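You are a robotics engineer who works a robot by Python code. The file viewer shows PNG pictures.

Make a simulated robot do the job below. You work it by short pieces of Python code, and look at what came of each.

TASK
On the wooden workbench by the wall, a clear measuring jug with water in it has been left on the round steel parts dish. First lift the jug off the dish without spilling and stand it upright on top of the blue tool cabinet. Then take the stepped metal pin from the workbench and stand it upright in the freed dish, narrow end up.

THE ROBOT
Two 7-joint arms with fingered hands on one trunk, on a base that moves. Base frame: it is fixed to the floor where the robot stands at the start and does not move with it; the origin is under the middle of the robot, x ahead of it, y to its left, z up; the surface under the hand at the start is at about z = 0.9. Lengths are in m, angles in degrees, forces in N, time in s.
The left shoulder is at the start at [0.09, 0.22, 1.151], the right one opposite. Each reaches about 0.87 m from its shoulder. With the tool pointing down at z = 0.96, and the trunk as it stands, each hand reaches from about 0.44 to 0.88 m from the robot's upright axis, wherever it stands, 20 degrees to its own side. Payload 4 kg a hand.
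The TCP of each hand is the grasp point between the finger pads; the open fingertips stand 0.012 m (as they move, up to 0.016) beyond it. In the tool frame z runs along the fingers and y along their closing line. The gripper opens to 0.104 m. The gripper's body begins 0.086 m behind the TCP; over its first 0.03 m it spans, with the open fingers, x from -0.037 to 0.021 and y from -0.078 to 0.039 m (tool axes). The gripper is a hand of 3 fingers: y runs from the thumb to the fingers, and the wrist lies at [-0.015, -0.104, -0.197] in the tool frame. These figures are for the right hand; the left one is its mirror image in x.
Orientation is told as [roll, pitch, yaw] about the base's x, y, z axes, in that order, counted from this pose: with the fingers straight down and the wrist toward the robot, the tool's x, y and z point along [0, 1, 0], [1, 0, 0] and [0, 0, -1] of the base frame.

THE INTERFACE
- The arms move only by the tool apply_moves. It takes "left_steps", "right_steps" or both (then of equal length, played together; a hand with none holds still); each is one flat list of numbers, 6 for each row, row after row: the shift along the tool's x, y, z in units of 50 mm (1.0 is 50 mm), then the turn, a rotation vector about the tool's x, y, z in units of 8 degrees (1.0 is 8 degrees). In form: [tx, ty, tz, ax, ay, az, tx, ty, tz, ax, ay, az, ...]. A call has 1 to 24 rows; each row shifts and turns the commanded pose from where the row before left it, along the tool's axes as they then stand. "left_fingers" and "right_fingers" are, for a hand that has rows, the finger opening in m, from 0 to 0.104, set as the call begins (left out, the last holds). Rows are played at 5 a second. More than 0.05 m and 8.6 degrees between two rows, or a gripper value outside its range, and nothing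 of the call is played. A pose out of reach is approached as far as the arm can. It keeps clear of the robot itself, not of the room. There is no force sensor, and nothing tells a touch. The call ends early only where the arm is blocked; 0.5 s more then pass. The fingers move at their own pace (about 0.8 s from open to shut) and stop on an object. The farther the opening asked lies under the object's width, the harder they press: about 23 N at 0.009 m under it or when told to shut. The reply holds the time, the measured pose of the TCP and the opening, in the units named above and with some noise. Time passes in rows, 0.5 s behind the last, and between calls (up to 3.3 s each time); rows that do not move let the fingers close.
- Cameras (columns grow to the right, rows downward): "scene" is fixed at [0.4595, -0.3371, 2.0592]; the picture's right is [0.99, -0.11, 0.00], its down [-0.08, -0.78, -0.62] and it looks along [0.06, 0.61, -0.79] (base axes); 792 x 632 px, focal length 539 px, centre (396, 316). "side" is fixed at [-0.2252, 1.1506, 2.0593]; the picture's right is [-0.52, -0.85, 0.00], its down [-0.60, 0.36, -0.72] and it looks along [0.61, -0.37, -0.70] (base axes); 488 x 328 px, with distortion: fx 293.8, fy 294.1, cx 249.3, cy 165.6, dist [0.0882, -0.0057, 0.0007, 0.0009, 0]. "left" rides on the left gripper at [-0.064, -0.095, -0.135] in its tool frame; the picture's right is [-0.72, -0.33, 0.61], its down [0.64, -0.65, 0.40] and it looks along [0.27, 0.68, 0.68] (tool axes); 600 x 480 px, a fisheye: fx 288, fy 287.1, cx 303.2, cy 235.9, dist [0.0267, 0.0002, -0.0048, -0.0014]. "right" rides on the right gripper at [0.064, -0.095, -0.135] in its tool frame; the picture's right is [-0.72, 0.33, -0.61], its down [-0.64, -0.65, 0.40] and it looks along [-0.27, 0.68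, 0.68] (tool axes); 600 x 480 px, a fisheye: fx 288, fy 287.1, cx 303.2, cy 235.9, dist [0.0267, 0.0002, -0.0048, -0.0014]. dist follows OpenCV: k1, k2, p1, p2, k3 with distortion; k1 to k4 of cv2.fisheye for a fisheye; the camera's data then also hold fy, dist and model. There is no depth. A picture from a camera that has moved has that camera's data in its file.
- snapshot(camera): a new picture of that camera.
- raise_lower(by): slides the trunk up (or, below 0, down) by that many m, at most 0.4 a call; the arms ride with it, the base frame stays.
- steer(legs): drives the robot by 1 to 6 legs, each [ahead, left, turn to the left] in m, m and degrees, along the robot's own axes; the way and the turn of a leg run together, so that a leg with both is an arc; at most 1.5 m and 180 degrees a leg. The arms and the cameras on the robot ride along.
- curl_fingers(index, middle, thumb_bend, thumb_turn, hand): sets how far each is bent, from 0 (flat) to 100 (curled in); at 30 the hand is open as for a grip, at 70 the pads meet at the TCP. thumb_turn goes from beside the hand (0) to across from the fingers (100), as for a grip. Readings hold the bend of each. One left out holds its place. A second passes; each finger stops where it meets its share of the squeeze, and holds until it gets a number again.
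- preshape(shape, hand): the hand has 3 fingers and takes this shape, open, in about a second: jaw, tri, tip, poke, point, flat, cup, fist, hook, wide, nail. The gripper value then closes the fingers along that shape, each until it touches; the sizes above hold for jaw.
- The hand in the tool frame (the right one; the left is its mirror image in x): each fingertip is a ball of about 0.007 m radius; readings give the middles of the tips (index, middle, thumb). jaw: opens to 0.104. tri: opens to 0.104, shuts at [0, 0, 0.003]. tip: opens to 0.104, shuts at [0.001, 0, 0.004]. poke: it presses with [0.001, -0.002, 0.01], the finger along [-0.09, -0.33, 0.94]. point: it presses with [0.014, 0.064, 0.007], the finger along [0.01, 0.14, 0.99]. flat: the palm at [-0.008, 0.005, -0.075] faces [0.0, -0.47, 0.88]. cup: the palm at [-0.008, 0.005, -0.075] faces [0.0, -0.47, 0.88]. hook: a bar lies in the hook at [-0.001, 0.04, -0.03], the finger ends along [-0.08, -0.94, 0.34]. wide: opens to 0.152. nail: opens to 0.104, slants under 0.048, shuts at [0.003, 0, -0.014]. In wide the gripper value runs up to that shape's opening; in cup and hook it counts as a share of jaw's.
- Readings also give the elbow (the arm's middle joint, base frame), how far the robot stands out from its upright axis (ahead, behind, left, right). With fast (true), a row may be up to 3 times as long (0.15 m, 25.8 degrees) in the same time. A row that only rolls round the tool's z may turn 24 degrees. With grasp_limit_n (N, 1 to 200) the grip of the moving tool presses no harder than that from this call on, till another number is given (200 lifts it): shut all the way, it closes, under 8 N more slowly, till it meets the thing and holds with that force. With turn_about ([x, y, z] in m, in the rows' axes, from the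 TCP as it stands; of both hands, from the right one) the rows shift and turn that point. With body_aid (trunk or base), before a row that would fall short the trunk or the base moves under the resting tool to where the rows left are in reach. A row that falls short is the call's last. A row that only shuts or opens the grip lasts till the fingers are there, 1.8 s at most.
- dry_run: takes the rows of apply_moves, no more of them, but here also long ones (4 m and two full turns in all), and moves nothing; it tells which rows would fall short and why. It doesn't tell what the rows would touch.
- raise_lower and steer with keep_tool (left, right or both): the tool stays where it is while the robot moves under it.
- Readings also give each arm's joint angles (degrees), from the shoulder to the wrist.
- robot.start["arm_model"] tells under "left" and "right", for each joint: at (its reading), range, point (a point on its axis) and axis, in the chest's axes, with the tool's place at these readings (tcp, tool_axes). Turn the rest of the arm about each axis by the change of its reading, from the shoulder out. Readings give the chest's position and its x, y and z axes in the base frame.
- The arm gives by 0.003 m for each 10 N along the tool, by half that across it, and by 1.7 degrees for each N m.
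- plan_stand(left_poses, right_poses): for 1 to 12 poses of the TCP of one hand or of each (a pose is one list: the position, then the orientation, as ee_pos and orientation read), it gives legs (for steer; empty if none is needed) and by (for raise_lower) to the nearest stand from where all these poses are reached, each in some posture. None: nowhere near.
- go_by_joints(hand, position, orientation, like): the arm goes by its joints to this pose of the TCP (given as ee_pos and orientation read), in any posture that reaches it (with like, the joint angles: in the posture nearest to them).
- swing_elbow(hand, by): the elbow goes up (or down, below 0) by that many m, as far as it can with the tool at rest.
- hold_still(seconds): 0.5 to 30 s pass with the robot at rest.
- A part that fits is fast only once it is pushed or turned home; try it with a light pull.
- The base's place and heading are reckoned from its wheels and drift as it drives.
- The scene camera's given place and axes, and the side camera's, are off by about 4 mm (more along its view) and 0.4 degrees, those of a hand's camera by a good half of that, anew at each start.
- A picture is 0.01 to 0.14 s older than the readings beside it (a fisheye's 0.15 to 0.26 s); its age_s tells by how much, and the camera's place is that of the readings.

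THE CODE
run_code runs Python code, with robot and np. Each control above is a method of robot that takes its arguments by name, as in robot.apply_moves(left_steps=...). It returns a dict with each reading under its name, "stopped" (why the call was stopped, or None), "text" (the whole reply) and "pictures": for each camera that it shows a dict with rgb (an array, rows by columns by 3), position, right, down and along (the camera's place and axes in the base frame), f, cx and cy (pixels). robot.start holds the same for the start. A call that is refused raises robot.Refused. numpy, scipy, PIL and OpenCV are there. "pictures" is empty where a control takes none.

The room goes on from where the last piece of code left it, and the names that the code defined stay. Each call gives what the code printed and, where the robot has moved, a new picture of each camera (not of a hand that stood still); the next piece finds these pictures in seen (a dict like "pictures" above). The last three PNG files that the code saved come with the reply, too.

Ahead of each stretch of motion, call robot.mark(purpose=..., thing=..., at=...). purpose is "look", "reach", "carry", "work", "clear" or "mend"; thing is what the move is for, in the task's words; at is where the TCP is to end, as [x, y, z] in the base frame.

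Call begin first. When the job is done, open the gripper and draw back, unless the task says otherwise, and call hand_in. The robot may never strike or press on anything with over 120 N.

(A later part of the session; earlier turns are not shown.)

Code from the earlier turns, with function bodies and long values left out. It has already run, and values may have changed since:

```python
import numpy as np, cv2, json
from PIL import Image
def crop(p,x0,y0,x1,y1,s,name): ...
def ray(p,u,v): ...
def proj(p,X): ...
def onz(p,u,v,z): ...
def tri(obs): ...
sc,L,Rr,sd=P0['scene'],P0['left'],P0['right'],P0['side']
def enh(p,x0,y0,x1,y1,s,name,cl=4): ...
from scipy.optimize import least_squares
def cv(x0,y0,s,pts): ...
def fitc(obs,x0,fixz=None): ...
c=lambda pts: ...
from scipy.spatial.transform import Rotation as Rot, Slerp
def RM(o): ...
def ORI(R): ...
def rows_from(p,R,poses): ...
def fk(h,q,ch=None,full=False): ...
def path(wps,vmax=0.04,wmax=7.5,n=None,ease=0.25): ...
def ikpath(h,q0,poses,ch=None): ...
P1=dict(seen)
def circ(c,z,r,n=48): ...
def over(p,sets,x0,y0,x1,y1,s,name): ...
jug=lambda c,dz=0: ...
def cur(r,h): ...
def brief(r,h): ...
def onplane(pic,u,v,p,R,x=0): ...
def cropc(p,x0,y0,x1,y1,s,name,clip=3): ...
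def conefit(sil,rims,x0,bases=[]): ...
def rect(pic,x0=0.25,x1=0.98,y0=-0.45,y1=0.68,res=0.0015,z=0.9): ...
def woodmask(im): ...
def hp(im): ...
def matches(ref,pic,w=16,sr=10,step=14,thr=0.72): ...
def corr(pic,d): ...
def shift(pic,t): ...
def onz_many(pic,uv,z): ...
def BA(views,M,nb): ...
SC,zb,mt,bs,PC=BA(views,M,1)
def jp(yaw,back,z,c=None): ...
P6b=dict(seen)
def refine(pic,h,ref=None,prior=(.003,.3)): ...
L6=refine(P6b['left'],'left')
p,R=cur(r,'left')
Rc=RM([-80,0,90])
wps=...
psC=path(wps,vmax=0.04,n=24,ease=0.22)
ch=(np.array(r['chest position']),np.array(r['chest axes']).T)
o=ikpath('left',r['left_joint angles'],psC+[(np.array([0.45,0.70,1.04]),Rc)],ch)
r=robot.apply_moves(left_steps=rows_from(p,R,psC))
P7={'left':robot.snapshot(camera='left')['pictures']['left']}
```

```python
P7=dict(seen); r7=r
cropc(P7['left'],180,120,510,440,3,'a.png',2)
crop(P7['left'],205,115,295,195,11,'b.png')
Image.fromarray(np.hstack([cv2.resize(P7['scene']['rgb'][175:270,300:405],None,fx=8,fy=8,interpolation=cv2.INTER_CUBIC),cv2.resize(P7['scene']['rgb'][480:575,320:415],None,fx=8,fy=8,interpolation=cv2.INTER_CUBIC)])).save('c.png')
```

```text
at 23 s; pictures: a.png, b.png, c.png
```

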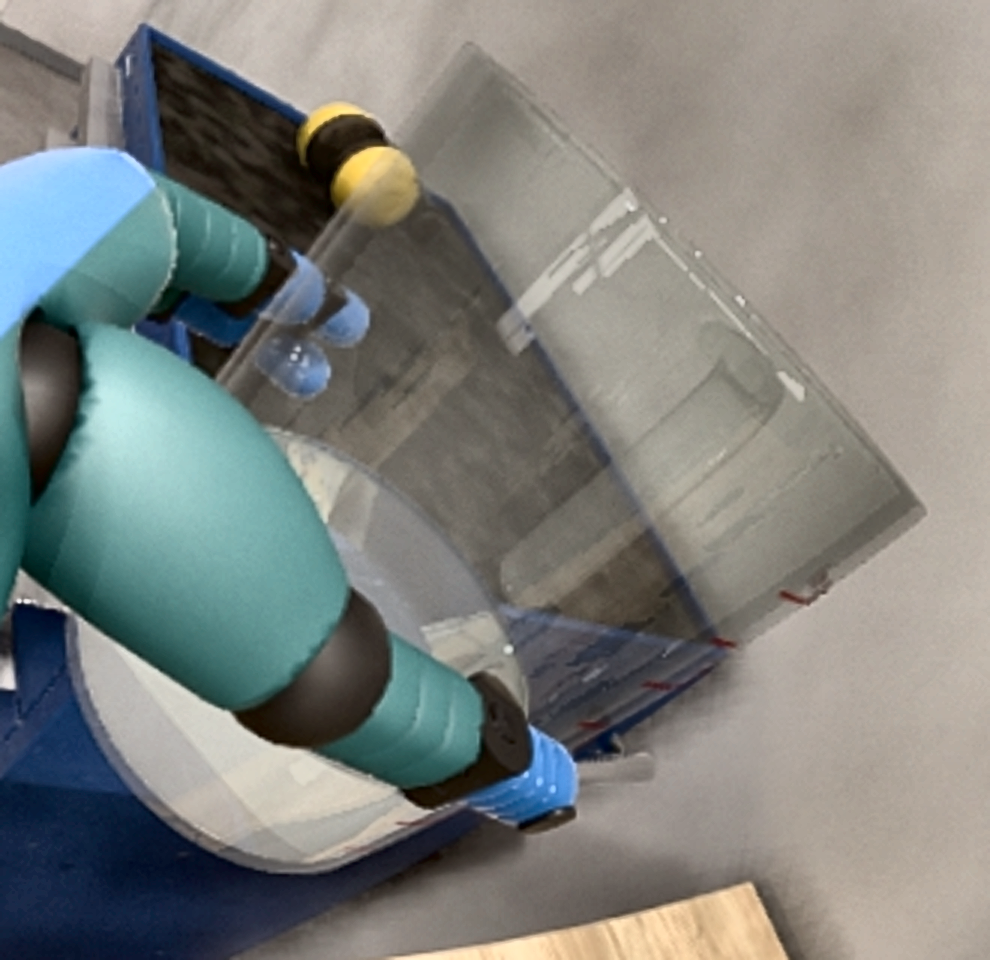

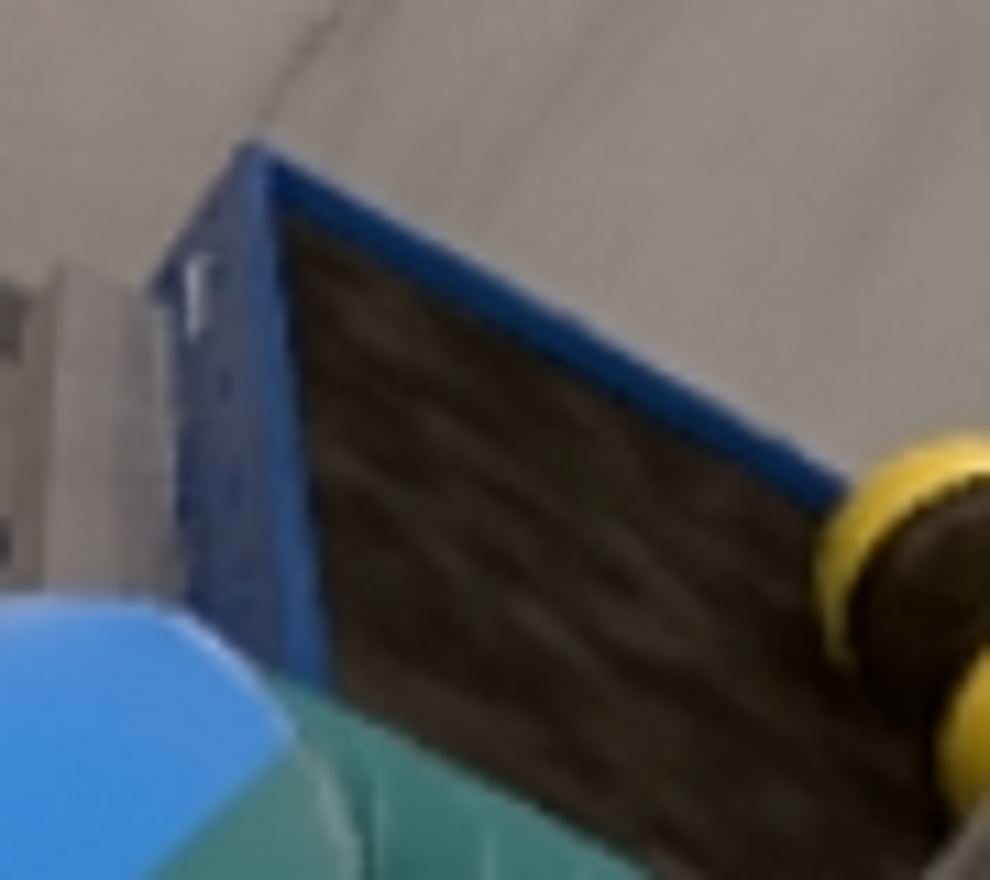

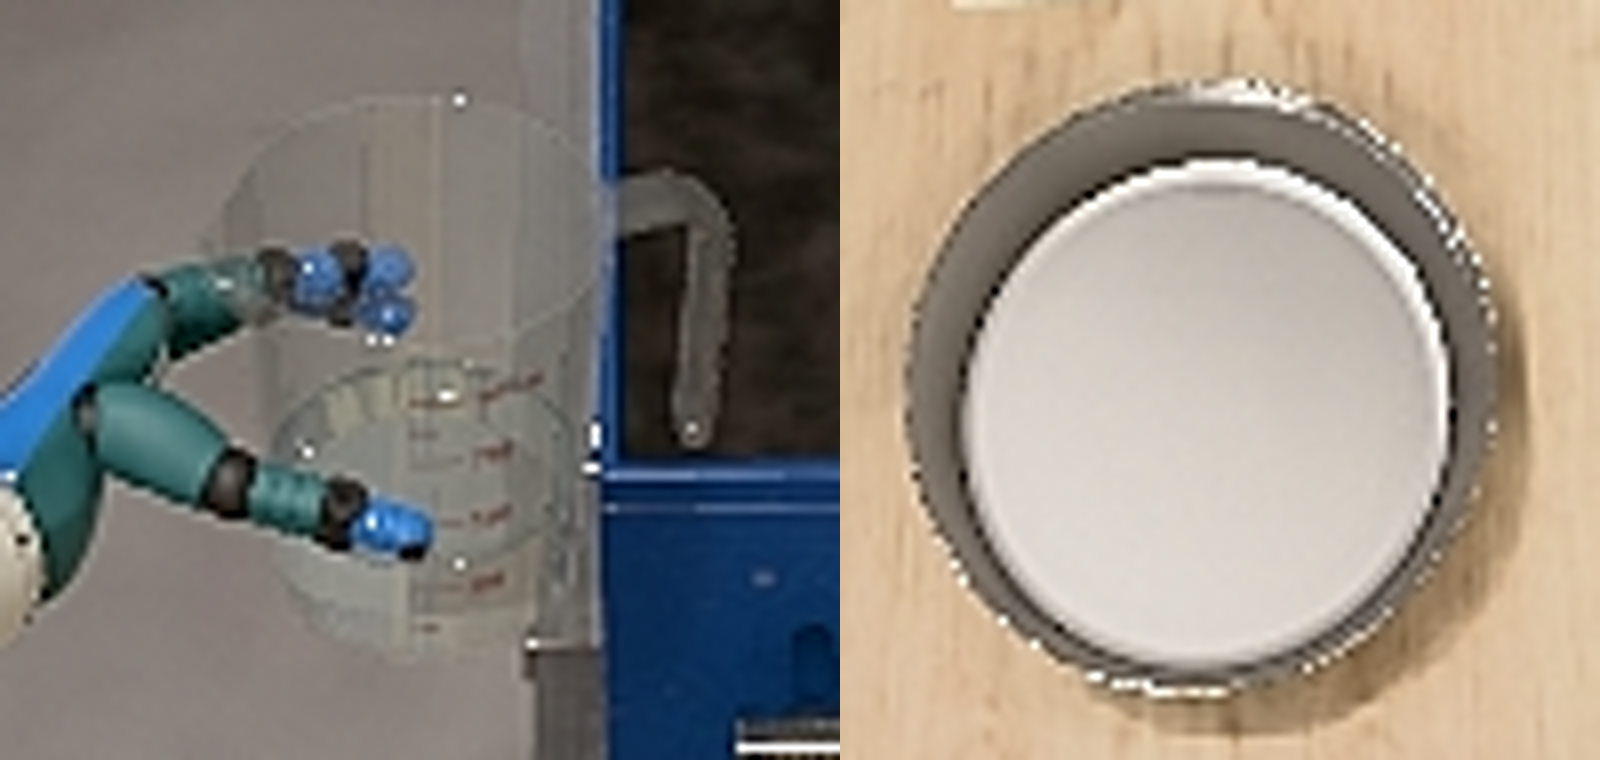

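```python
def conepose(sil,rims,bases,x0,shape=None):
    def unp(q):
        Q=Rot.from_rotvec([q[3],q[4],0]).as_matrix(); sh=shape if shape is not None else q[5:8]
        return np.array(q[:3]),Q,sh
    def res(q):
        b,Q,(rb,rt,H)=unp(q); out=[]
        for pic,pts in sil:
            for u,v in pts:
                o,d=ray(pic,u,v); t0=(b-o)@d; t=np.linspace(max(.02,t0-.2),t0+.2,1500); X=(o+t[:,None]*d-b)@Q
                out.append(np.min(np.hypot(X[:,0],X[:,1])-(rb+(rt-rb)*X[:,2]/H))/t0*pic['f'])
        for z,rr_,lst in ((H,rt,rims),(0,rb,bases)):
            C=circ([0,0],z,rr_,2880)@Q.T+b
            for pic,pts in lst:
                UV=proj(pic,C)
                for u,v in pts: out.append(np.min(np.hypot(UV[:,0]-u,UV[:,1]-v)+0)) 
        if shape is None: out.append((rt-0.0585)/0.0005)
        return out
    s=least_squares(res,x0,x_scale=[1,1,1,10,10]+[1]*(len(x0)-5),diff_step=None,loss='soft_l1'); return s.x,np.round(s.fun,1)
L7=shift(corr(P7['left'],mt['left']),bs[1])
sil=[(L7,cv(180,120,3,[(218,378),(300,255),(400,130),(462,44),(580,750),(740,638),(840,575),(922,517)])),(SC,cv(300,175,8,[(250,330),(268,470),(585,400),(560,580)]))]
rims=[(L7,cv(180,120,3,[(663,220),(697,254),(740,298),(560,125),(850,420),(468,42),(927,510)])),(SC,cv(300,175,8,[(400,95),(460,100),(300,125),(600,200),(560,320),(385,342)]))]
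bases=[(L7,cv(180,120,3,[(66,620),(75,700),(120,785),(180,843),(250,872),(310,875)])),(SC,cv(300,175,8,[(410,665),(320,640),(500,645)]))]
q,e=conepose(sil,rims,bases,[.455,.70,1.045,0.01,.05,.048,.0585,.15]); print(np.round(q,4),np.degrees(q[3:5]),e)
q1,e=conepose(sil[:1],rims[:1],bases[:1],[.455,.70,1.045,0.01,.05,.048,.0585,.15]); print(np.round(q1,4),np.degrees(q1[3:5]),e)
p,R=cur(r,'left'); print(p)
# mat level at far-front inner corner
c_top=tri([(SC,375.5,107),(L7,*cv(205,115,11,[(252,143)])[0])]); print('corner',c_top)
print('near back',tri([(SC,530.5,232),(L7,*cv(180,120,3,[(735,648)])[0])]))
# far lip: vertical plane through far edge
A_=onz(SC,375.5,107.,.968); B_=onz(SC,499.5,106.3,.968); t_=(B_-A_)/np.linalg.norm(B_-A_); n_=np.array([-t_[1],t_[0],0])
for nm,pt,off in [('top',(550,312),0),('mat',(530,348),-0.008),('top',(800,450),0),('mat',(780,487),-0.008)]:
    o,d=ray(L7,*cv(205,115,11,[pt])[0]); print(nm,np.round(o+d*((A_+off*n_-o)@n_)/(d@n_),4))
```

```text
[ 0.4508  0.6963  1.0503 -0.0185  0.0608  0.0478  0.0586  0.1424] [-1.0621657  3.4817278] [-0.   1.3 -0.5  0.2  1.5 -1.8 -0.4  0.5 -1.2 -1.  -0.3 -0.4  0.1  0.1
  0.1  0.1  0.   0.   0.4  0.9  0.7  0.1  0.6  1.   0.5  0.2  0.6  0.1
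  0.9  0.1  0.   0.2  0.1  0.6  0.1]
[ 0.4507  0.6962  1.0505 -0.0188  0.0601  0.0479  0.0585  0.1422] [-1.07508842  3.44550878] [-0.1  1.3 -0.6  0.1  1.3 -1.9 -0.5  0.5  0.1  0.   0.1  0.2  0.1  0.
  0.4  0.2  0.6  0.   0.8  0.   0.2  0. ]
[0.4475 0.7011 1.1168]
corner (array([0.57749624, 1.48346157, 0.97034775]), [0.0006, 0.0006])
near back (array([0.9706238 , 0.77579242, 0.97587685]), [0.0025, 0.0025])
top [0.6836 1.4784 0.9686]
mat [0.6817 1.4706 0.958 ]
top [0.7757 1.47   0.9706]
mat [0.7738 1.4622 0.9591]
at 23 s; pictures: none, as the robot has not moved
```

```python
robot.mark(purpose='carry',thing='measuring jug',at=[0.64,0.946,1.023])
r=robot.steer(legs=[[0.19,0.245,0]]); brief(r,'left')
p,R=cur(r,'left')
if r['stopped'] is None and abs(p[0]-0.64)<0.03 and abs(p[1]-0.946)<0.03:
    Rlev=Rot.from_rotvec([0.0185,-0.058,0]).as_matrix()@R
    ps=path([(p,R),(np.array([p[0],p[1],1.034]),Rlev)],vmax=0.02,ease=0.4)
    r=robot.apply_moves(left_steps=rows_from(p,R,ps)); brief(r,'left')
```

```text
None 25.7 {'ee_pos': [0.6416, 0.9459, 1.1178], 'orientation': [-80.1, 0.4, 90.0], 'grip_width': 0.0973, 'bend': [31.0, 32.0, 37.0, 97.0], 'fingertips': [[-0.0056, 0.0598, 0.0034], [0.0116, 0.0564, 0.0044], [0.0006, -0.0596, 0.0015]], 'joint angles': [19.2, 54.3, 22.2, 86.9, 11.8, -48.1, 112.8], 'elbow': [0.1761, 0.7587, 0.9821]} [-0.009, 0.2746, -0.5] [-0.0076, 0.2785, 1.1347]
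None 27.9 {'ee_pos': [0.642, 0.9451, 1.0344], 'orientation': [-83.2, -0.5, 90.0], 'grip_width': 0.0978, 'bend': [30.0, 32.0, 37.0, 97.0], 'fingertips': [[-0.0057, 0.0594, 0.0015], [0.0119, 0.057, 0.0042], [0.0006, -0.0596, 0.0015]], 'joint angles': [14.4, 44.9, 23.3, 84.2, 2.0, -35.2, 116.6], 'elbow': [0.1585, 0.7265, 0.9318]} [-0.009, 0.2743, -0.5] [-0.0072, 0.2778, 1.1326]
at 28 s; pictures: scene, right, left, side
```

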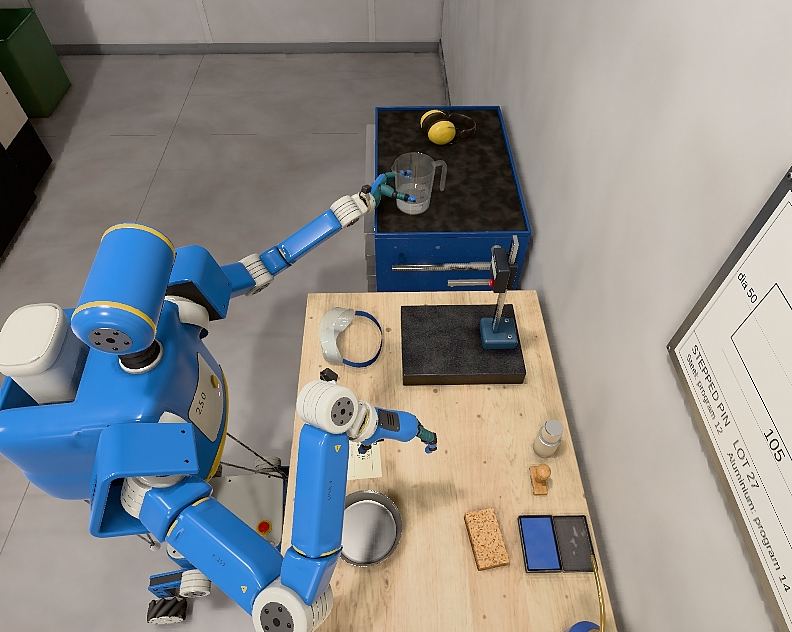

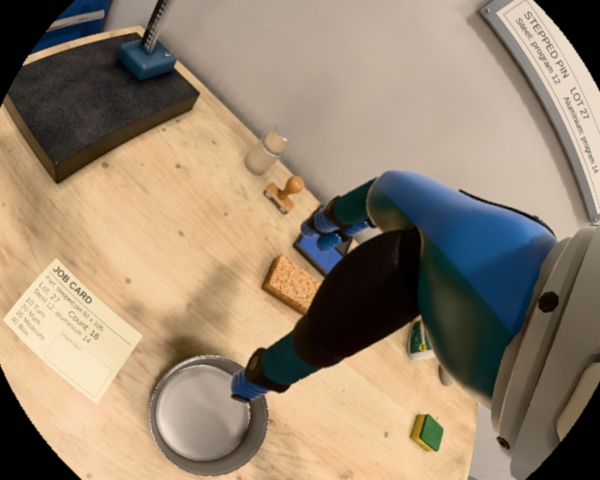

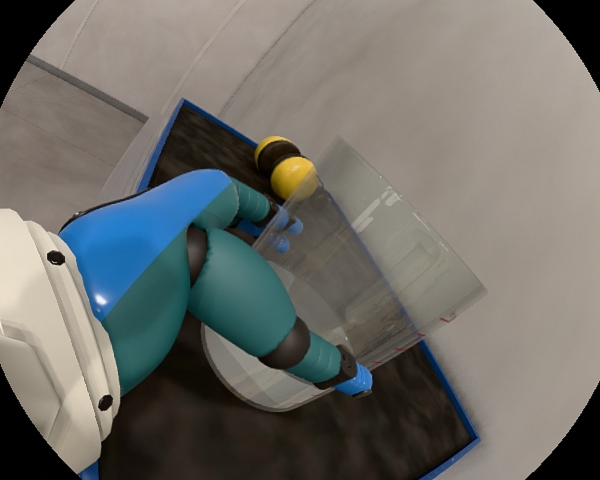

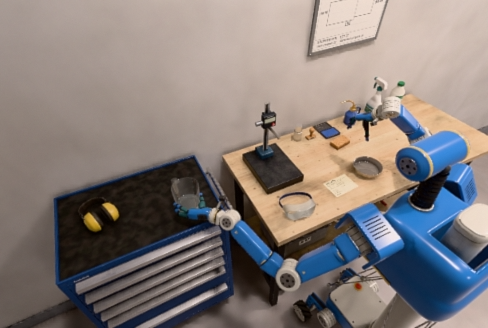

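```python
P8=dict(seen); r8=r
cropc(P8['left'],180,120,510,440,3,'a.png',2)
Image.fromarray(np.hstack([cv2.resize(P8['left']['rgb'][85:165,150:230],None,fx=9,fy=9,interpolation=cv2.INTER_CUBIC),cv2.resize(P8['left']['rgb'][390:470,415:495],None,fx=9,fy=9,interpolation=cv2.INTER_CUBIC)])).save('b.png')
crop(P8['scene'],340,135,470,245,8,'c.png')
```

```text
at 28 s; pictures: a.png, b.png, c.png
```

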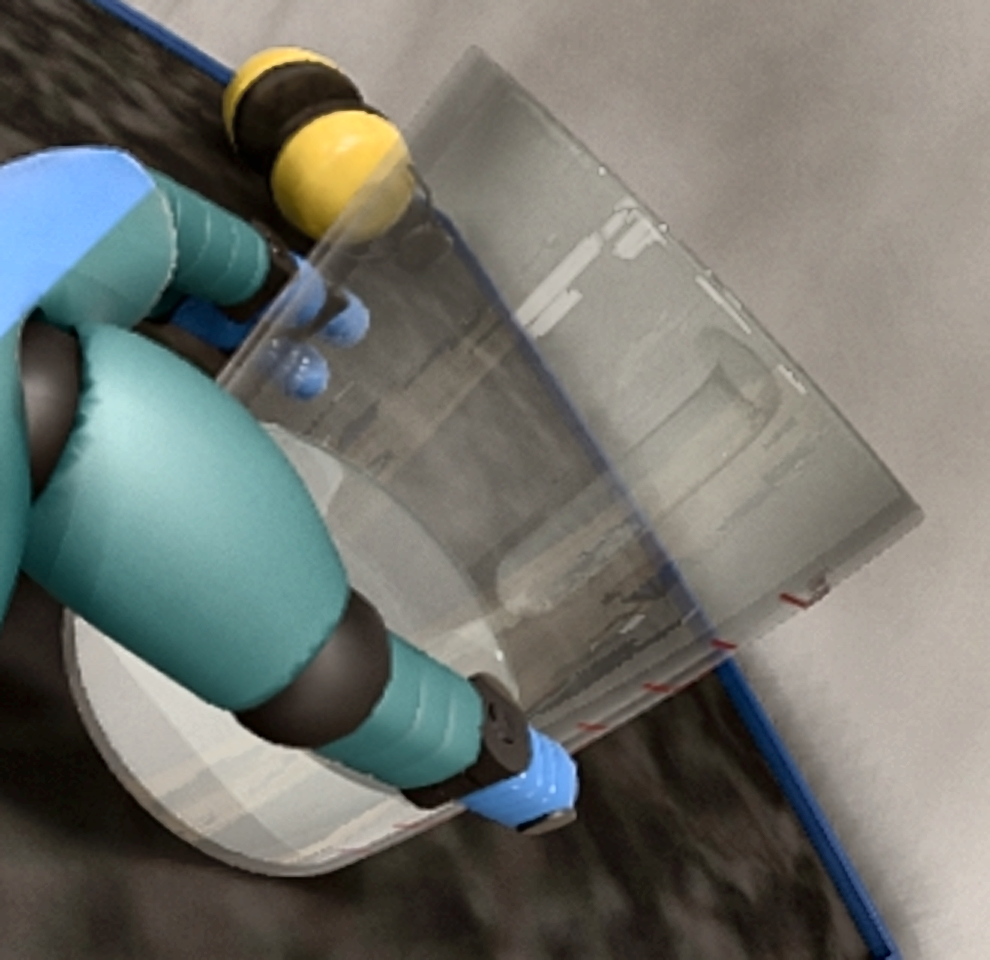

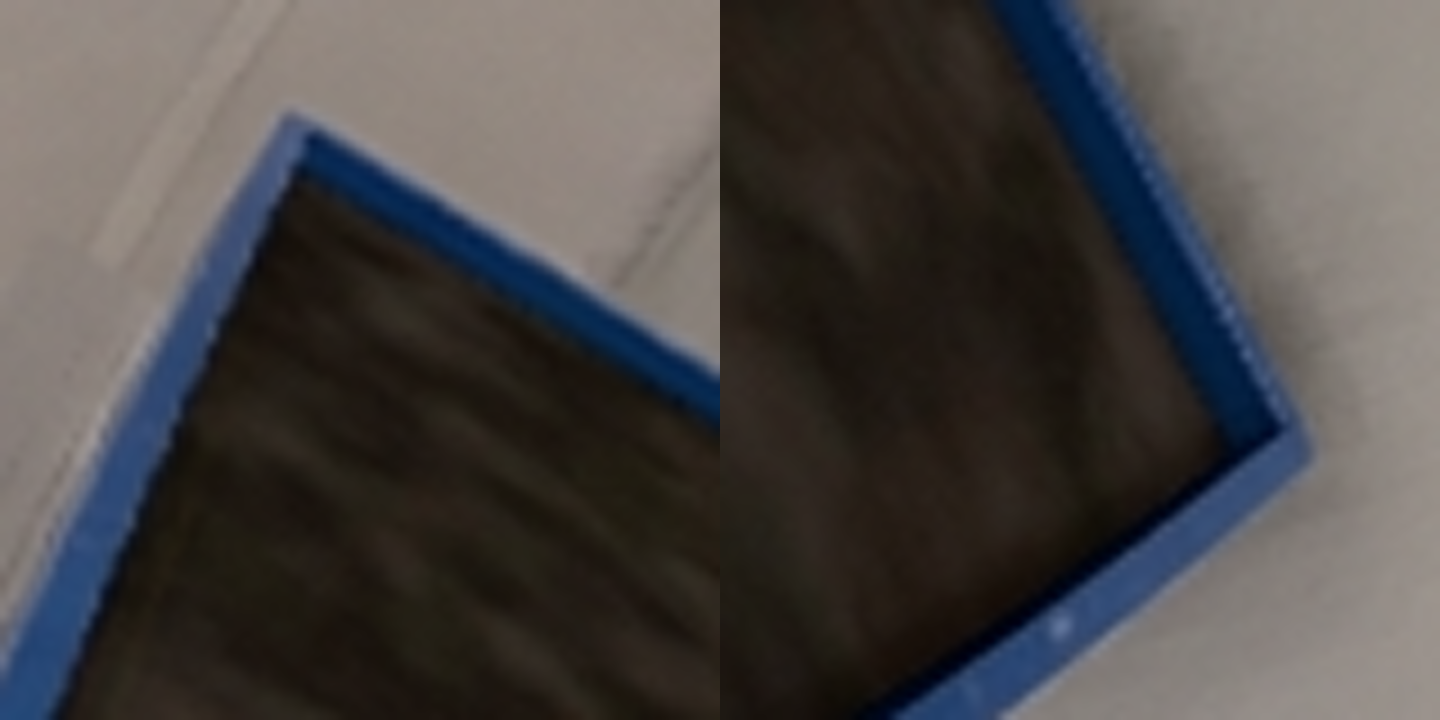

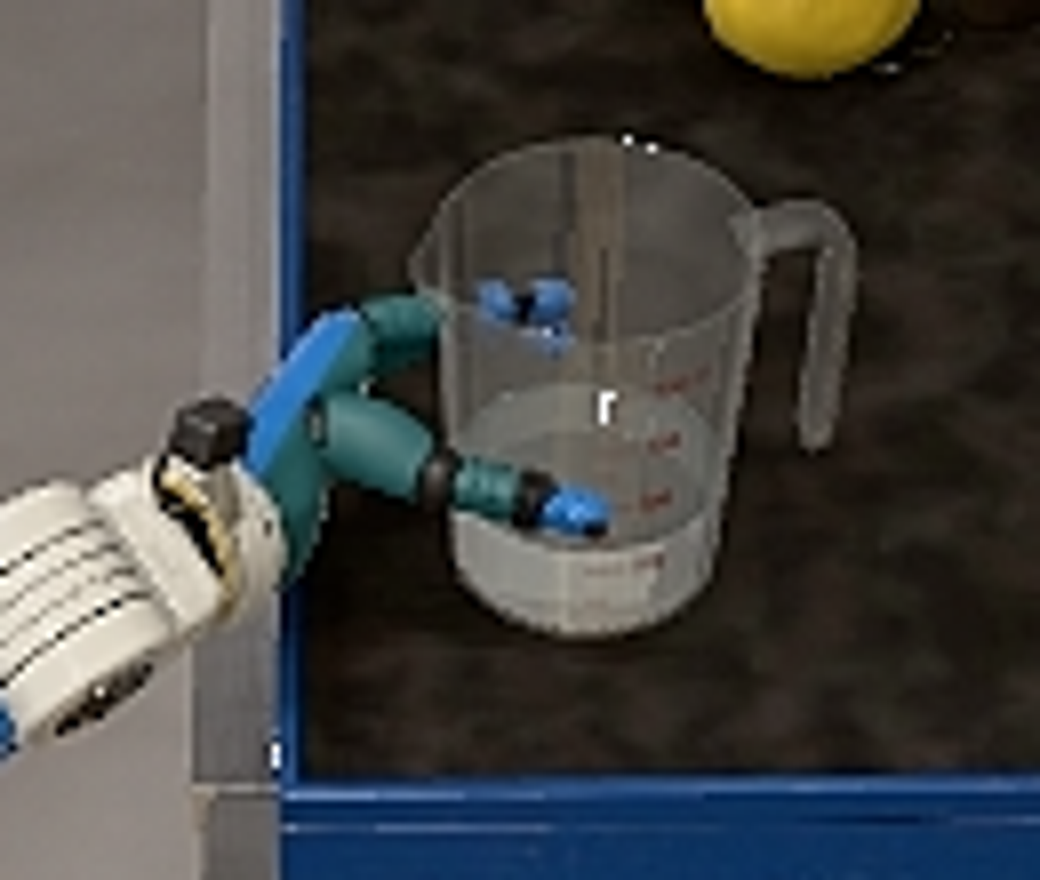

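```python
L8=corr(P8['left'],mt['left'])
sil=[(L8,cv(180,120,3,[(218,378),(300,258),(400,135),(465,47),(580,750),(740,640),(840,578),(918,520)]))]
rims=[(L8,cv(180,120,3,[(602,168),(663,225),(708,270),(850,423),(473,45),(923,513)]))]
bases=[(L8,cv(180,120,3,[(63,620),(72,700),(115,785),(178,846),(250,875),(305,877)]))]
q8,e=conepose(sil,rims,bases,[.65,.945,.968,0.0,.01],shape=q1[5:8]); print(np.round(q8,4),np.degrees(q8[3:5]),e)
for s_,l_ in [((375.5,107),cv(150,85,9,[(290,112)])[0]),((530.5,232),cv(415,390,9,[(1315-720,455)])[0])]:
    X,e=tri([(SC,*s_),(L8,*l_)]); print(X,e)
# inner face of the lip
for l1,l2,x0_,y0_ in [((1280-720,428),(1228-720,450),415,390),((308,133),(297,175),150,85)]:
    T=onz(L8,*cv(x0_,y0_,9,[l1])[0],.968); o,d=ray(L8,*cv(x0_,y0_,9,[l2])[0]); t=np.linalg.norm((T-o)[:2])/np.linalg.norm(d[:2]); print(T,o+t*d)
```

```text
[ 0.6457  0.94    0.9656 -0.0043  0.0203] [-0.24744092  1.16489253] [-0.1  1.2 -0.5  0.2  1.1 -1.7 -0.1 -0.   0.   0.2  0.1  0.1  0.6  0.4
  0.4  0.8  0.1  0.9  0.1  0.2]
[0.57935265 1.48386869 0.97014486] [0.0023, 0.0023]
[0.97159793 0.77671022 0.97024096] [0.001, 0.001]
[0.96706864 0.78409738 0.968     ] [0.96722729 0.78521368 0.95859744]
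[0.58799645 1.48207626 0.968     ] [0.59125763 1.48169253 0.95792847]
at 28 s; pictures: none, as the robot has not moved
```

```python
p,R=cur(r,'left')
Rlev=Rot.from_rotvec([0.003,-0.018,0]).as_matrix()@R
ps=path([(p,R),(p+[0,0,-0.008],Rlev)],n=3,ease=0.4)
robot.mark(purpose='carry',thing='measuring jug',at=[float(x) for x in ps[-1][0]])
r=robot.apply_moves(left_steps=rows_from(p,R,ps)); brief(r,'left')
P9={'left':robot.snapshot(camera='left')['pictures']['left']}
cropc(P9['left'],180,120,510,440,3,'a.png',2)
```

```text
None 29.0 {'ee_pos': [0.6428, 0.9457, 1.0266], 'orientation': [-84.4, -0.9, 90.0], 'grip_width': 0.0979, 'bend': [31.0, 33.0, 37.0, 96.0], 'fingertips': [[-0.0059, 0.0583, 0.0021], [0.0116, 0.0547, 0.0048], [-0.0022, -0.0607, 0.0014]], 'joint angles': [14.5, 43.4, 23.9, 83.1, 0.2, -32.5, 117.0], 'elbow': [0.1632, 0.7204, 0.9253]} [-0.009, 0.2743, -0.5] [-0.008, 0.2765, 1.1341]
at 29 s; pictures: scene, left, side, a.png
```

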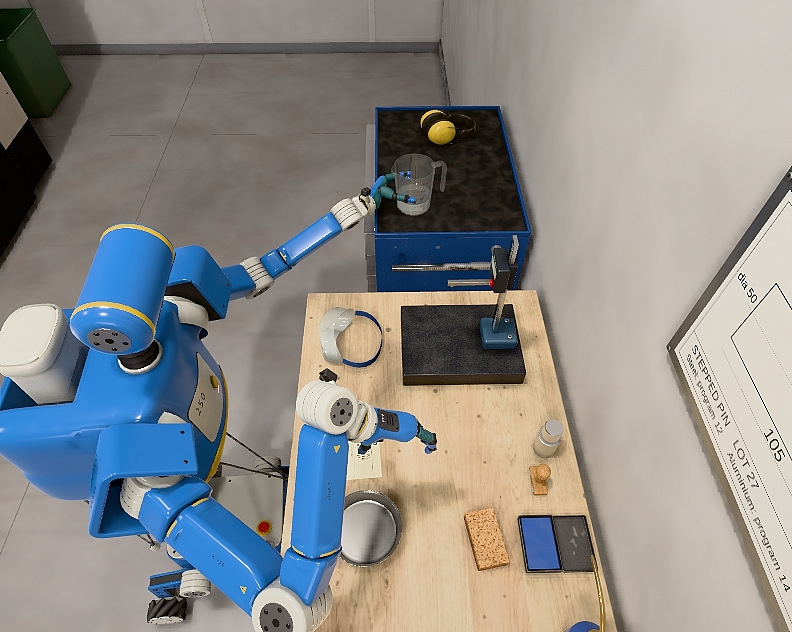

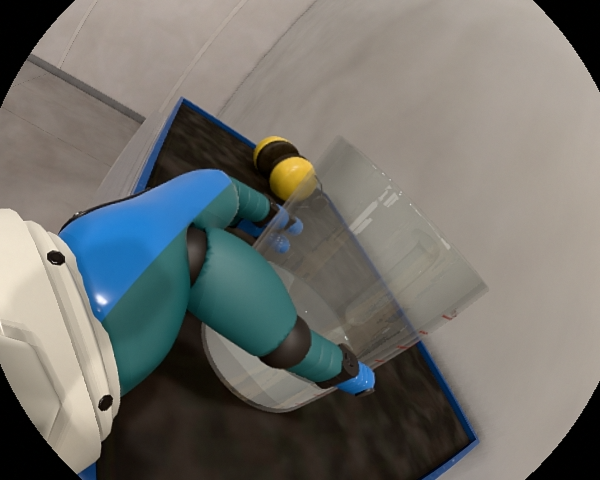

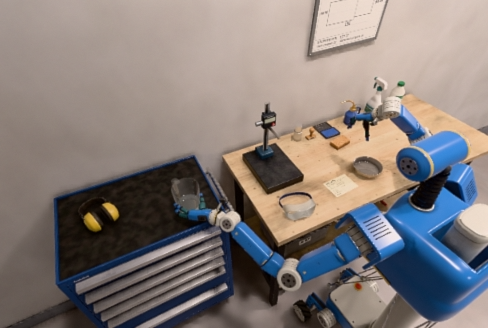

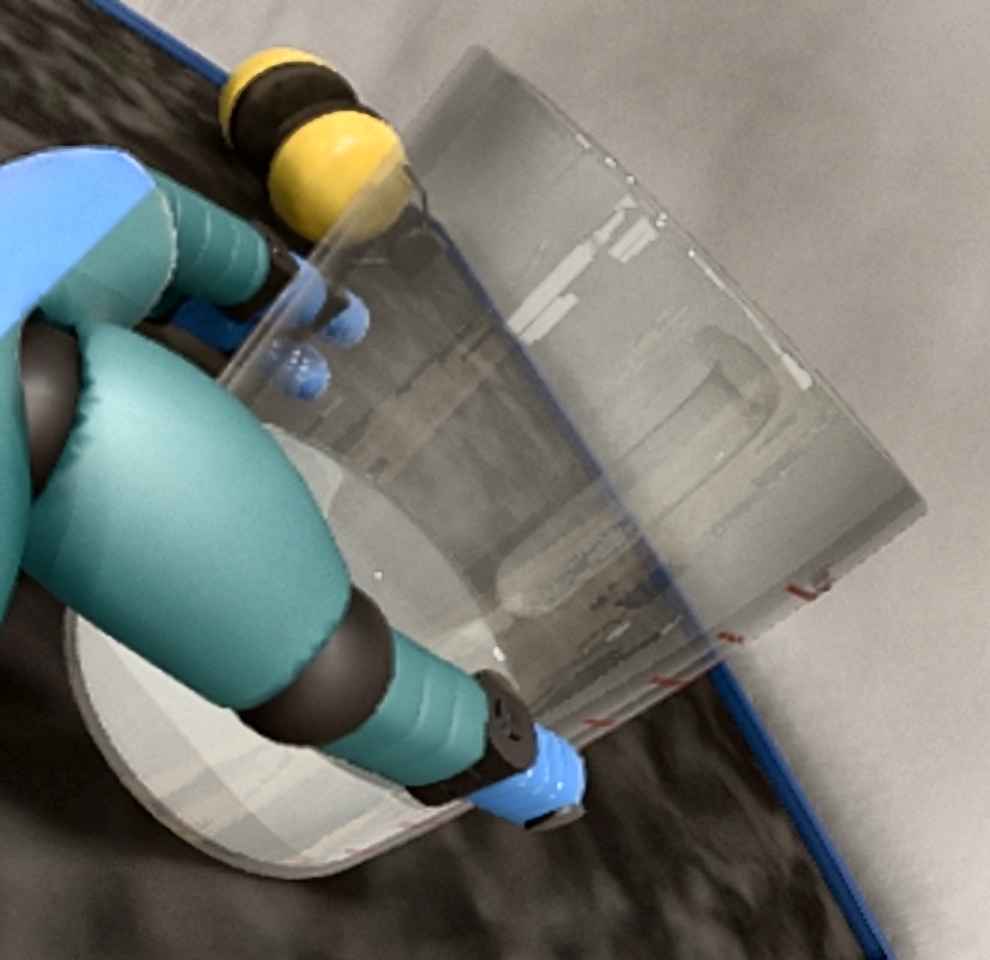

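```python
R8raw=robot.snapshot(camera='right')['pictures']['right']
R8=refine(R8raw,'right',prior=(.006,.5))
R8b=refine(P8['right'],'right',prior=(.006,.5))
crop(R8,230,105,320,225,8,'a.png')
crop(R8,135,340,285,480,7,'b.png')
crop(L6,335,205,425,305,9,'c.png')
```

```text
refine 166 rms 0.27 dpos [-0.0003  0.0033 -0.0004] drot [ 0.02  0.04 -0.2 ]
refine 170 rms 0.26 dpos [ 0.0022  0.0024 -0.0004] drot [ 0.02 -0.07 -0.08]
at 29 s; pictures: a.png, b.png, c.png
```

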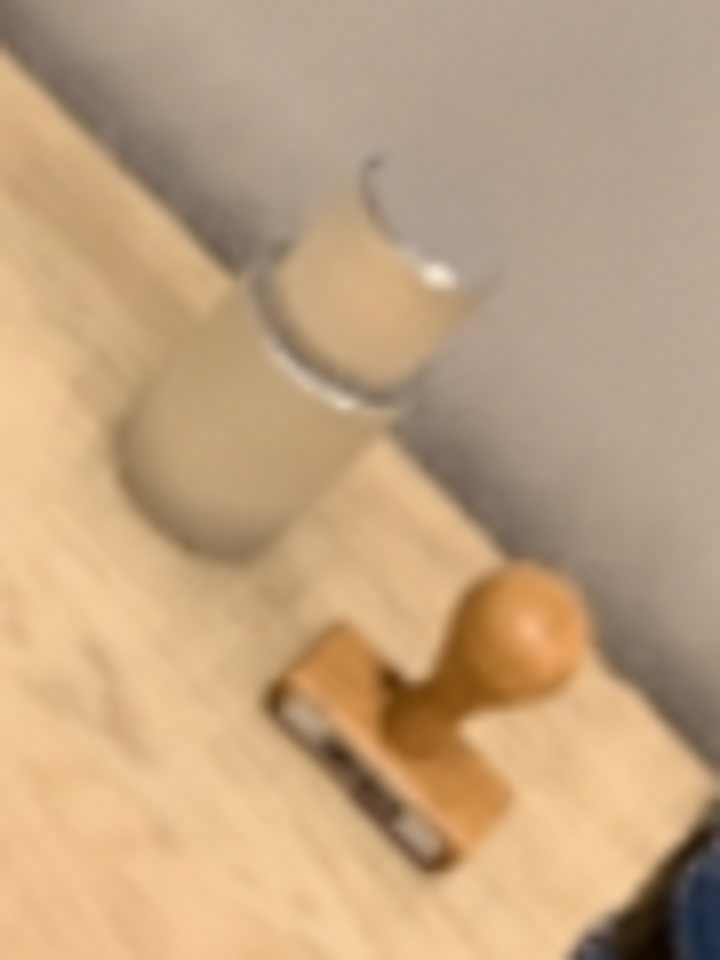

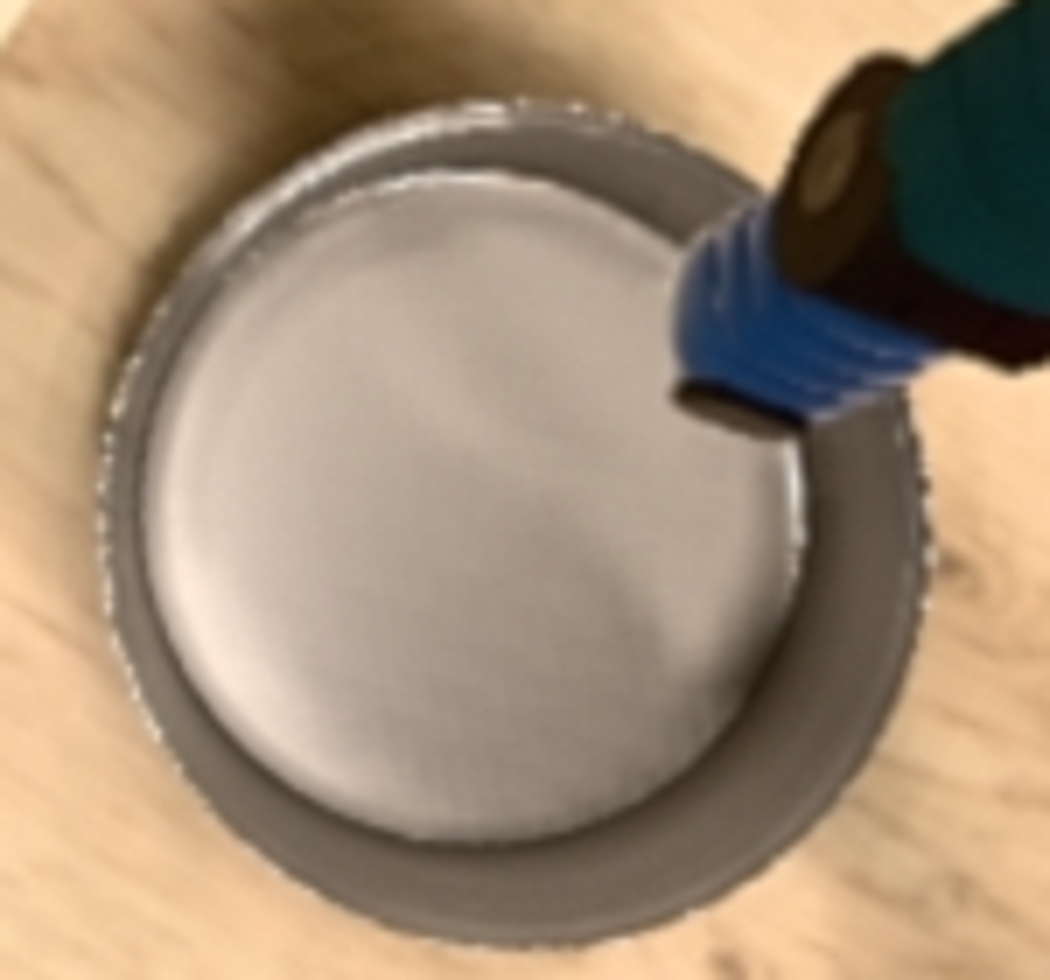

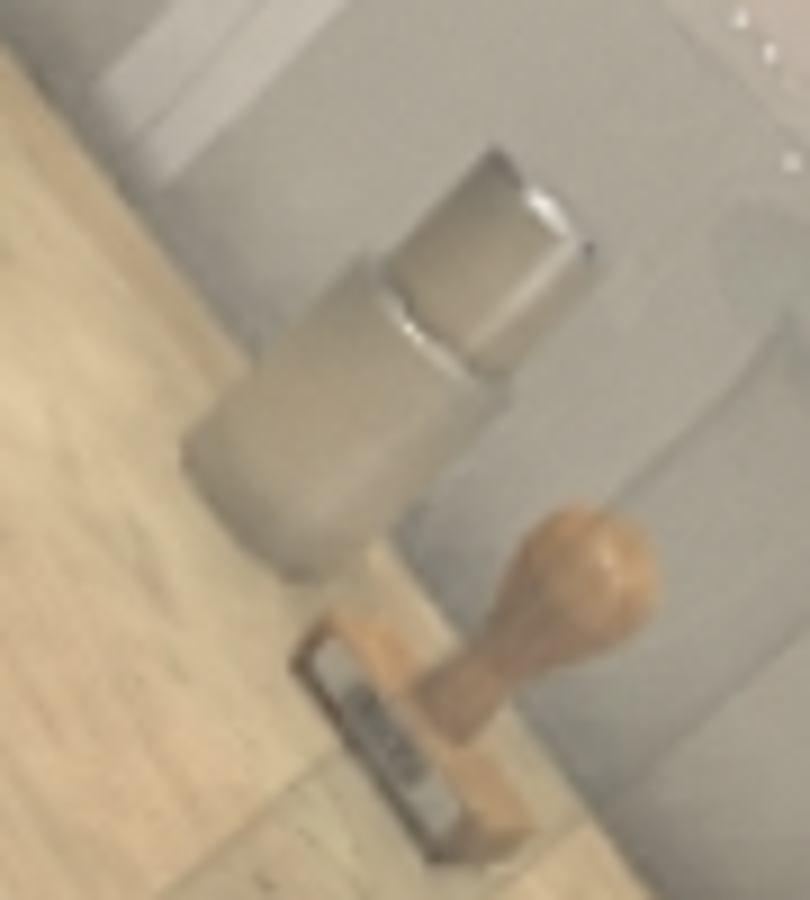

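```python
print('dish rim',fitc([(R8,cv(135,340,7,[(100,500),(520,98),(932,540),(530,950),(200,250),(200,795),(830,815)])),(SC,cv(320,480,8,[(905-840,400),(1230-840,82),(1498-840,360),(1170-840,697),(1420-840,590),(1000-840,620)]))],[.43,0,.95,.07]))
print('dish floor',fitc([(R8,cv(135,340,7,[(145,500),(470,168),(805,500),(480,845),(250,750),(720,730)])),(SC,cv(320,480,8,[(962-840,420),(1220-840,158),(1450-840,410),(1190-840,668),(1040-840,620),(1390-840,590)]))],[.43,0,.91,.06]))
print('pin top',tri([(SC,*cv(490,390,8,[(512,300)])[0]),(R8,*cv(230,105,8,[(435,220)])[0]),(L6,*cv(335,205,9,[(545,198)])[0])]))
print('stamp',tri([(SC,*cv(490,390,8,[(428,650)])[0]),(R8,*cv(230,105,8,[(522,632)])[0]),(L6,*cv(335,205,9,[(590,578)])[0])]))
PN=np.array([.849,.149])
pin=lambda c,z0=.9:[circ(c,z0,.025,24),circ(c,z0+.07,.025,24),circ(c,z0+.07,.019,24),circ(c,z0+.105,.019,24)]
over(R8,pin(PN),230,105,320,225,8,'a.png'); over(L6,pin(PN),335,205,425,305,9,'b.png'); over(SC,pin(PN),515,405,580,470,12,'c.png')
```

```text
dish rim (array([0.431 , 0.0037, 0.9409, 0.0752]), np.float64(0.0004))
dish floor (array([0.4312, 0.004 , 0.9123, 0.0636]), np.float64(0.0009))
pin top (array([0.84922428, 0.15020528, 1.00249452]), [0.0009, 0.0011, 0.0019])
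stamp (array([0.81416973, 0.07166666, 0.96149056]), [0.0003, 0.0001, 0.0003])
at 29 s; pictures: a.png, b.png, c.png
```

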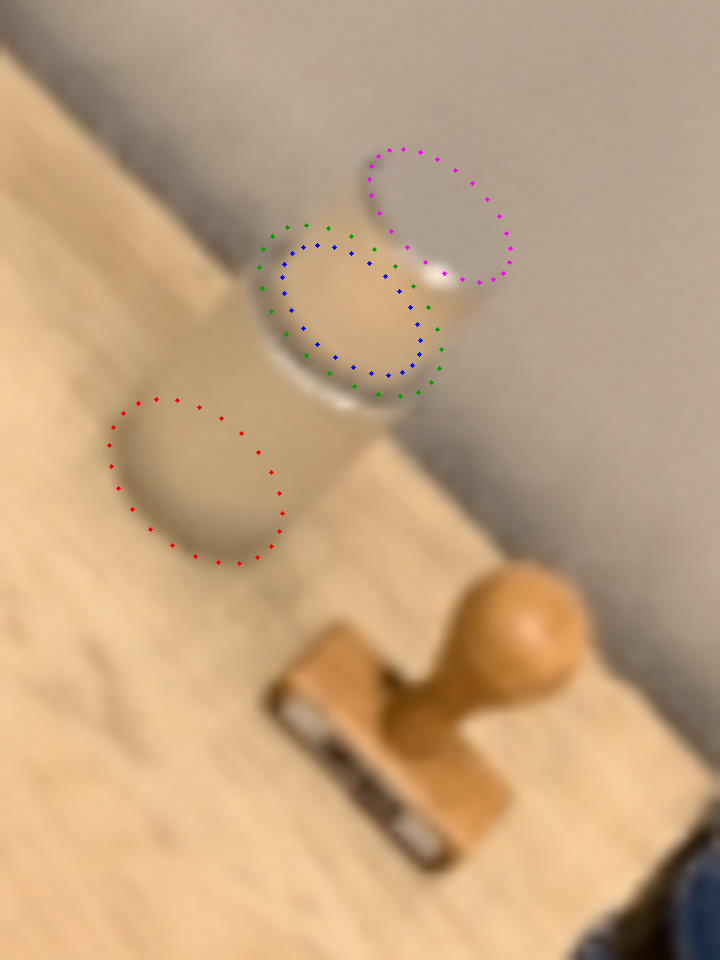

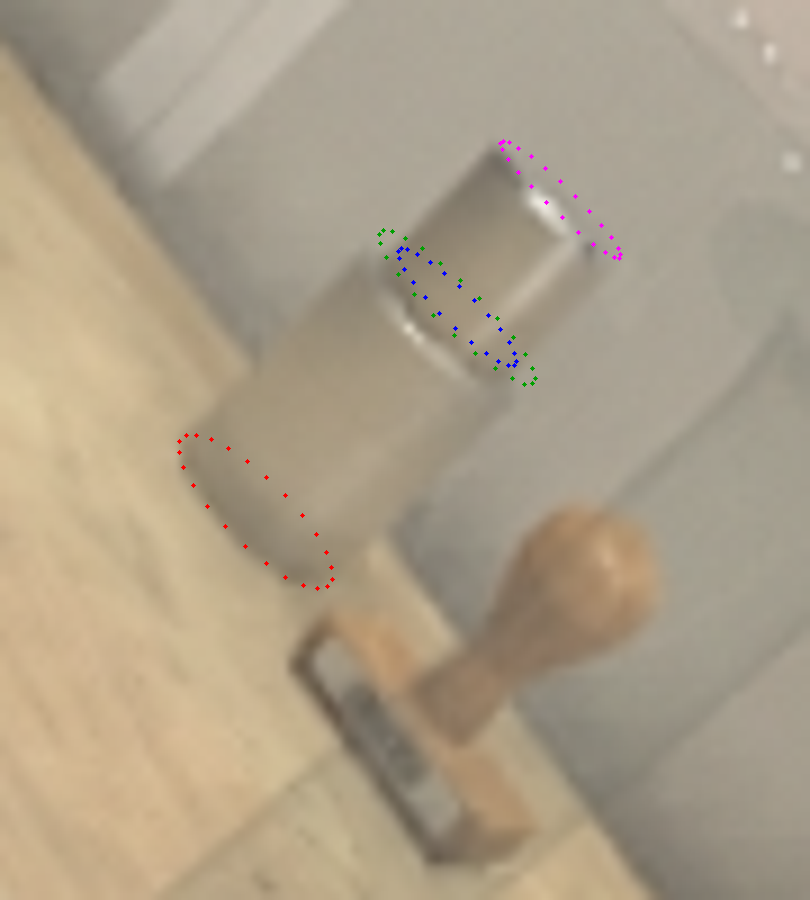

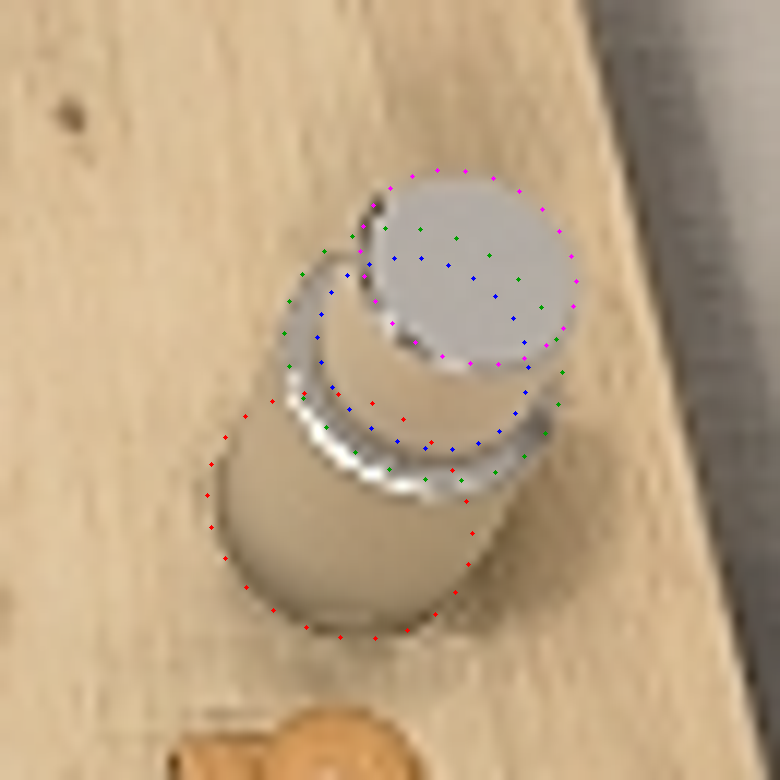

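```python
PNr=np.array([0.848,0.1465]); DSr=np.array([0.430,0.001])
def rp(c,z,phi,al=47):
    Q=RM([90-al,0,phi-90]); h=np.array([np.cos(np.radians(phi)),np.sin(np.radians(phi)),0])
    return np.array([*c,z])-0.002*h,Q
pr,Rr_=cur(r,'right'); pl,Rl=cur(r,'left')
g,Rp=rp(PNr,0.987,46)
preP=g-0.075*Rp[:,2]
psR=path([(pr,Rr_),(preP,Rp)],vmax=0.04,wmax=7)
rest=[(g,Rp),rp(PNr,1.045,46),rp((PNr+DSr)/2,1.055,62),rp(DSr,1.05,88),rp(DSr,1.0,88)]
rest.append((rest[-1][0]-0.1*rest[-1][1][:,2]+[0,0,.03],rest[-1][1]))
print(len(psR)); print(robot.dry_run(right_steps=rows_from(pr,Rr_,psR+rest))['text'])
ch=(np.array(r['chest position']),np.array(r['chest axes']).T)
o=ikpath('right',r['right_joint angles'],psR+rest,ch)
for x in o[::3]+o[-7:]: print(np.round(x[0]),round(x[1],2),np.round(x[2],2))
psL=[(pl,Rl)]*2+path([(pl,Rl),(pl+[-0.09,0,0.006],Rl),(pl+[-0.17,-0.02,0.04],Rl)],n=len(psR)-2,ease=0.3)
print(robot.dry_run(left_steps=rows_from(pl,Rl,psL),right_steps=rows_from(pr,Rr_,psR))['text'])
print(np.round([x[0] for x in psL],3))
```

```text
12
every row is in reach
right fingertips at the last pose, as now bent (base frame): [[0.484, -0.066, 1.106], [0.484, -0.078, 1.094], [0.366, -0.067, 1.103]]
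[  64.   57.  -17.  118.   66. -114.   54.] 0.0 [ 0.31 -0.16  1.12]
[  60.   52.  -20.  109.   53. -102.   61.] 0.0 [ 0.32 -0.15  1.09]
[ 59.  44. -23.  96.  41. -89.  71.] 0.0 [ 0.34 -0.11  1.06]
[ 61.  35. -24.  77.  29. -74.  83.] 0.0 [ 0.36 -0.07  1.05]
[ 65.  24. -27.  54.  21. -58.  88.] 0.01 [ 0.38 -0.    1.05]
[ 10.  44.  31. 130.  82. -94.  46.] 0.02 [ 0.14 -0.18  0.92]
[ 62.  31. -24.  70.  26. -69.  87.] 0.0 [ 0.37 -0.05  1.05]
[ 65.  24. -27.  54.  21. -58.  88.] 0.01 [ 0.38 -0.    1.05]
[ 70.  25. -26.  55.  24. -63.  86.] 0.0 [0.39 0.   1.08]
[ 39.  47.  -9. 111.  45. -79.  79.] 0.02 [ 0.27 -0.16  1.  ]
[ 10.  44.  31. 130.  82. -94.  46.] 0.02 [ 0.14 -0.18  0.92]
[  4.  39.  29. 130.  78. -90.  39.] 0.0 [ 0.1  -0.16  0.9 ]
[ 14.  52.  39. 118.  91. -99.  42.] 0.01 [ 0.14 -0.21  0.97]
every row is in reach
left fingertips at the last pose, as now bent (base frame): [[0.476, 0.984, 1.071], [0.476, 0.981, 1.054], [0.473, 0.865, 1.066]]
right fingertips at the last pose, as now bent (base frame): [[0.855, 0.071, 1.045], [0.848, 0.061, 1.033], [0.768, 0.148, 1.042]]
[[0.643 0.946 1.027]
 [0.643 0.946 1.027]
 [0.637 0.946 1.027]
 [0.62  0.946 1.027]
 [0.598 0.946 1.028]
 [0.575 0.946 1.03 ]
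 [0.553 0.946 1.033]
 [0.532 0.944 1.037]
 [0.511 0.939 1.045]
 [0.492 0.933 1.055]
 [0.478 0.928 1.063]
 [0.473 0.926 1.067]]
at 29 s; pictures: scene, side
```

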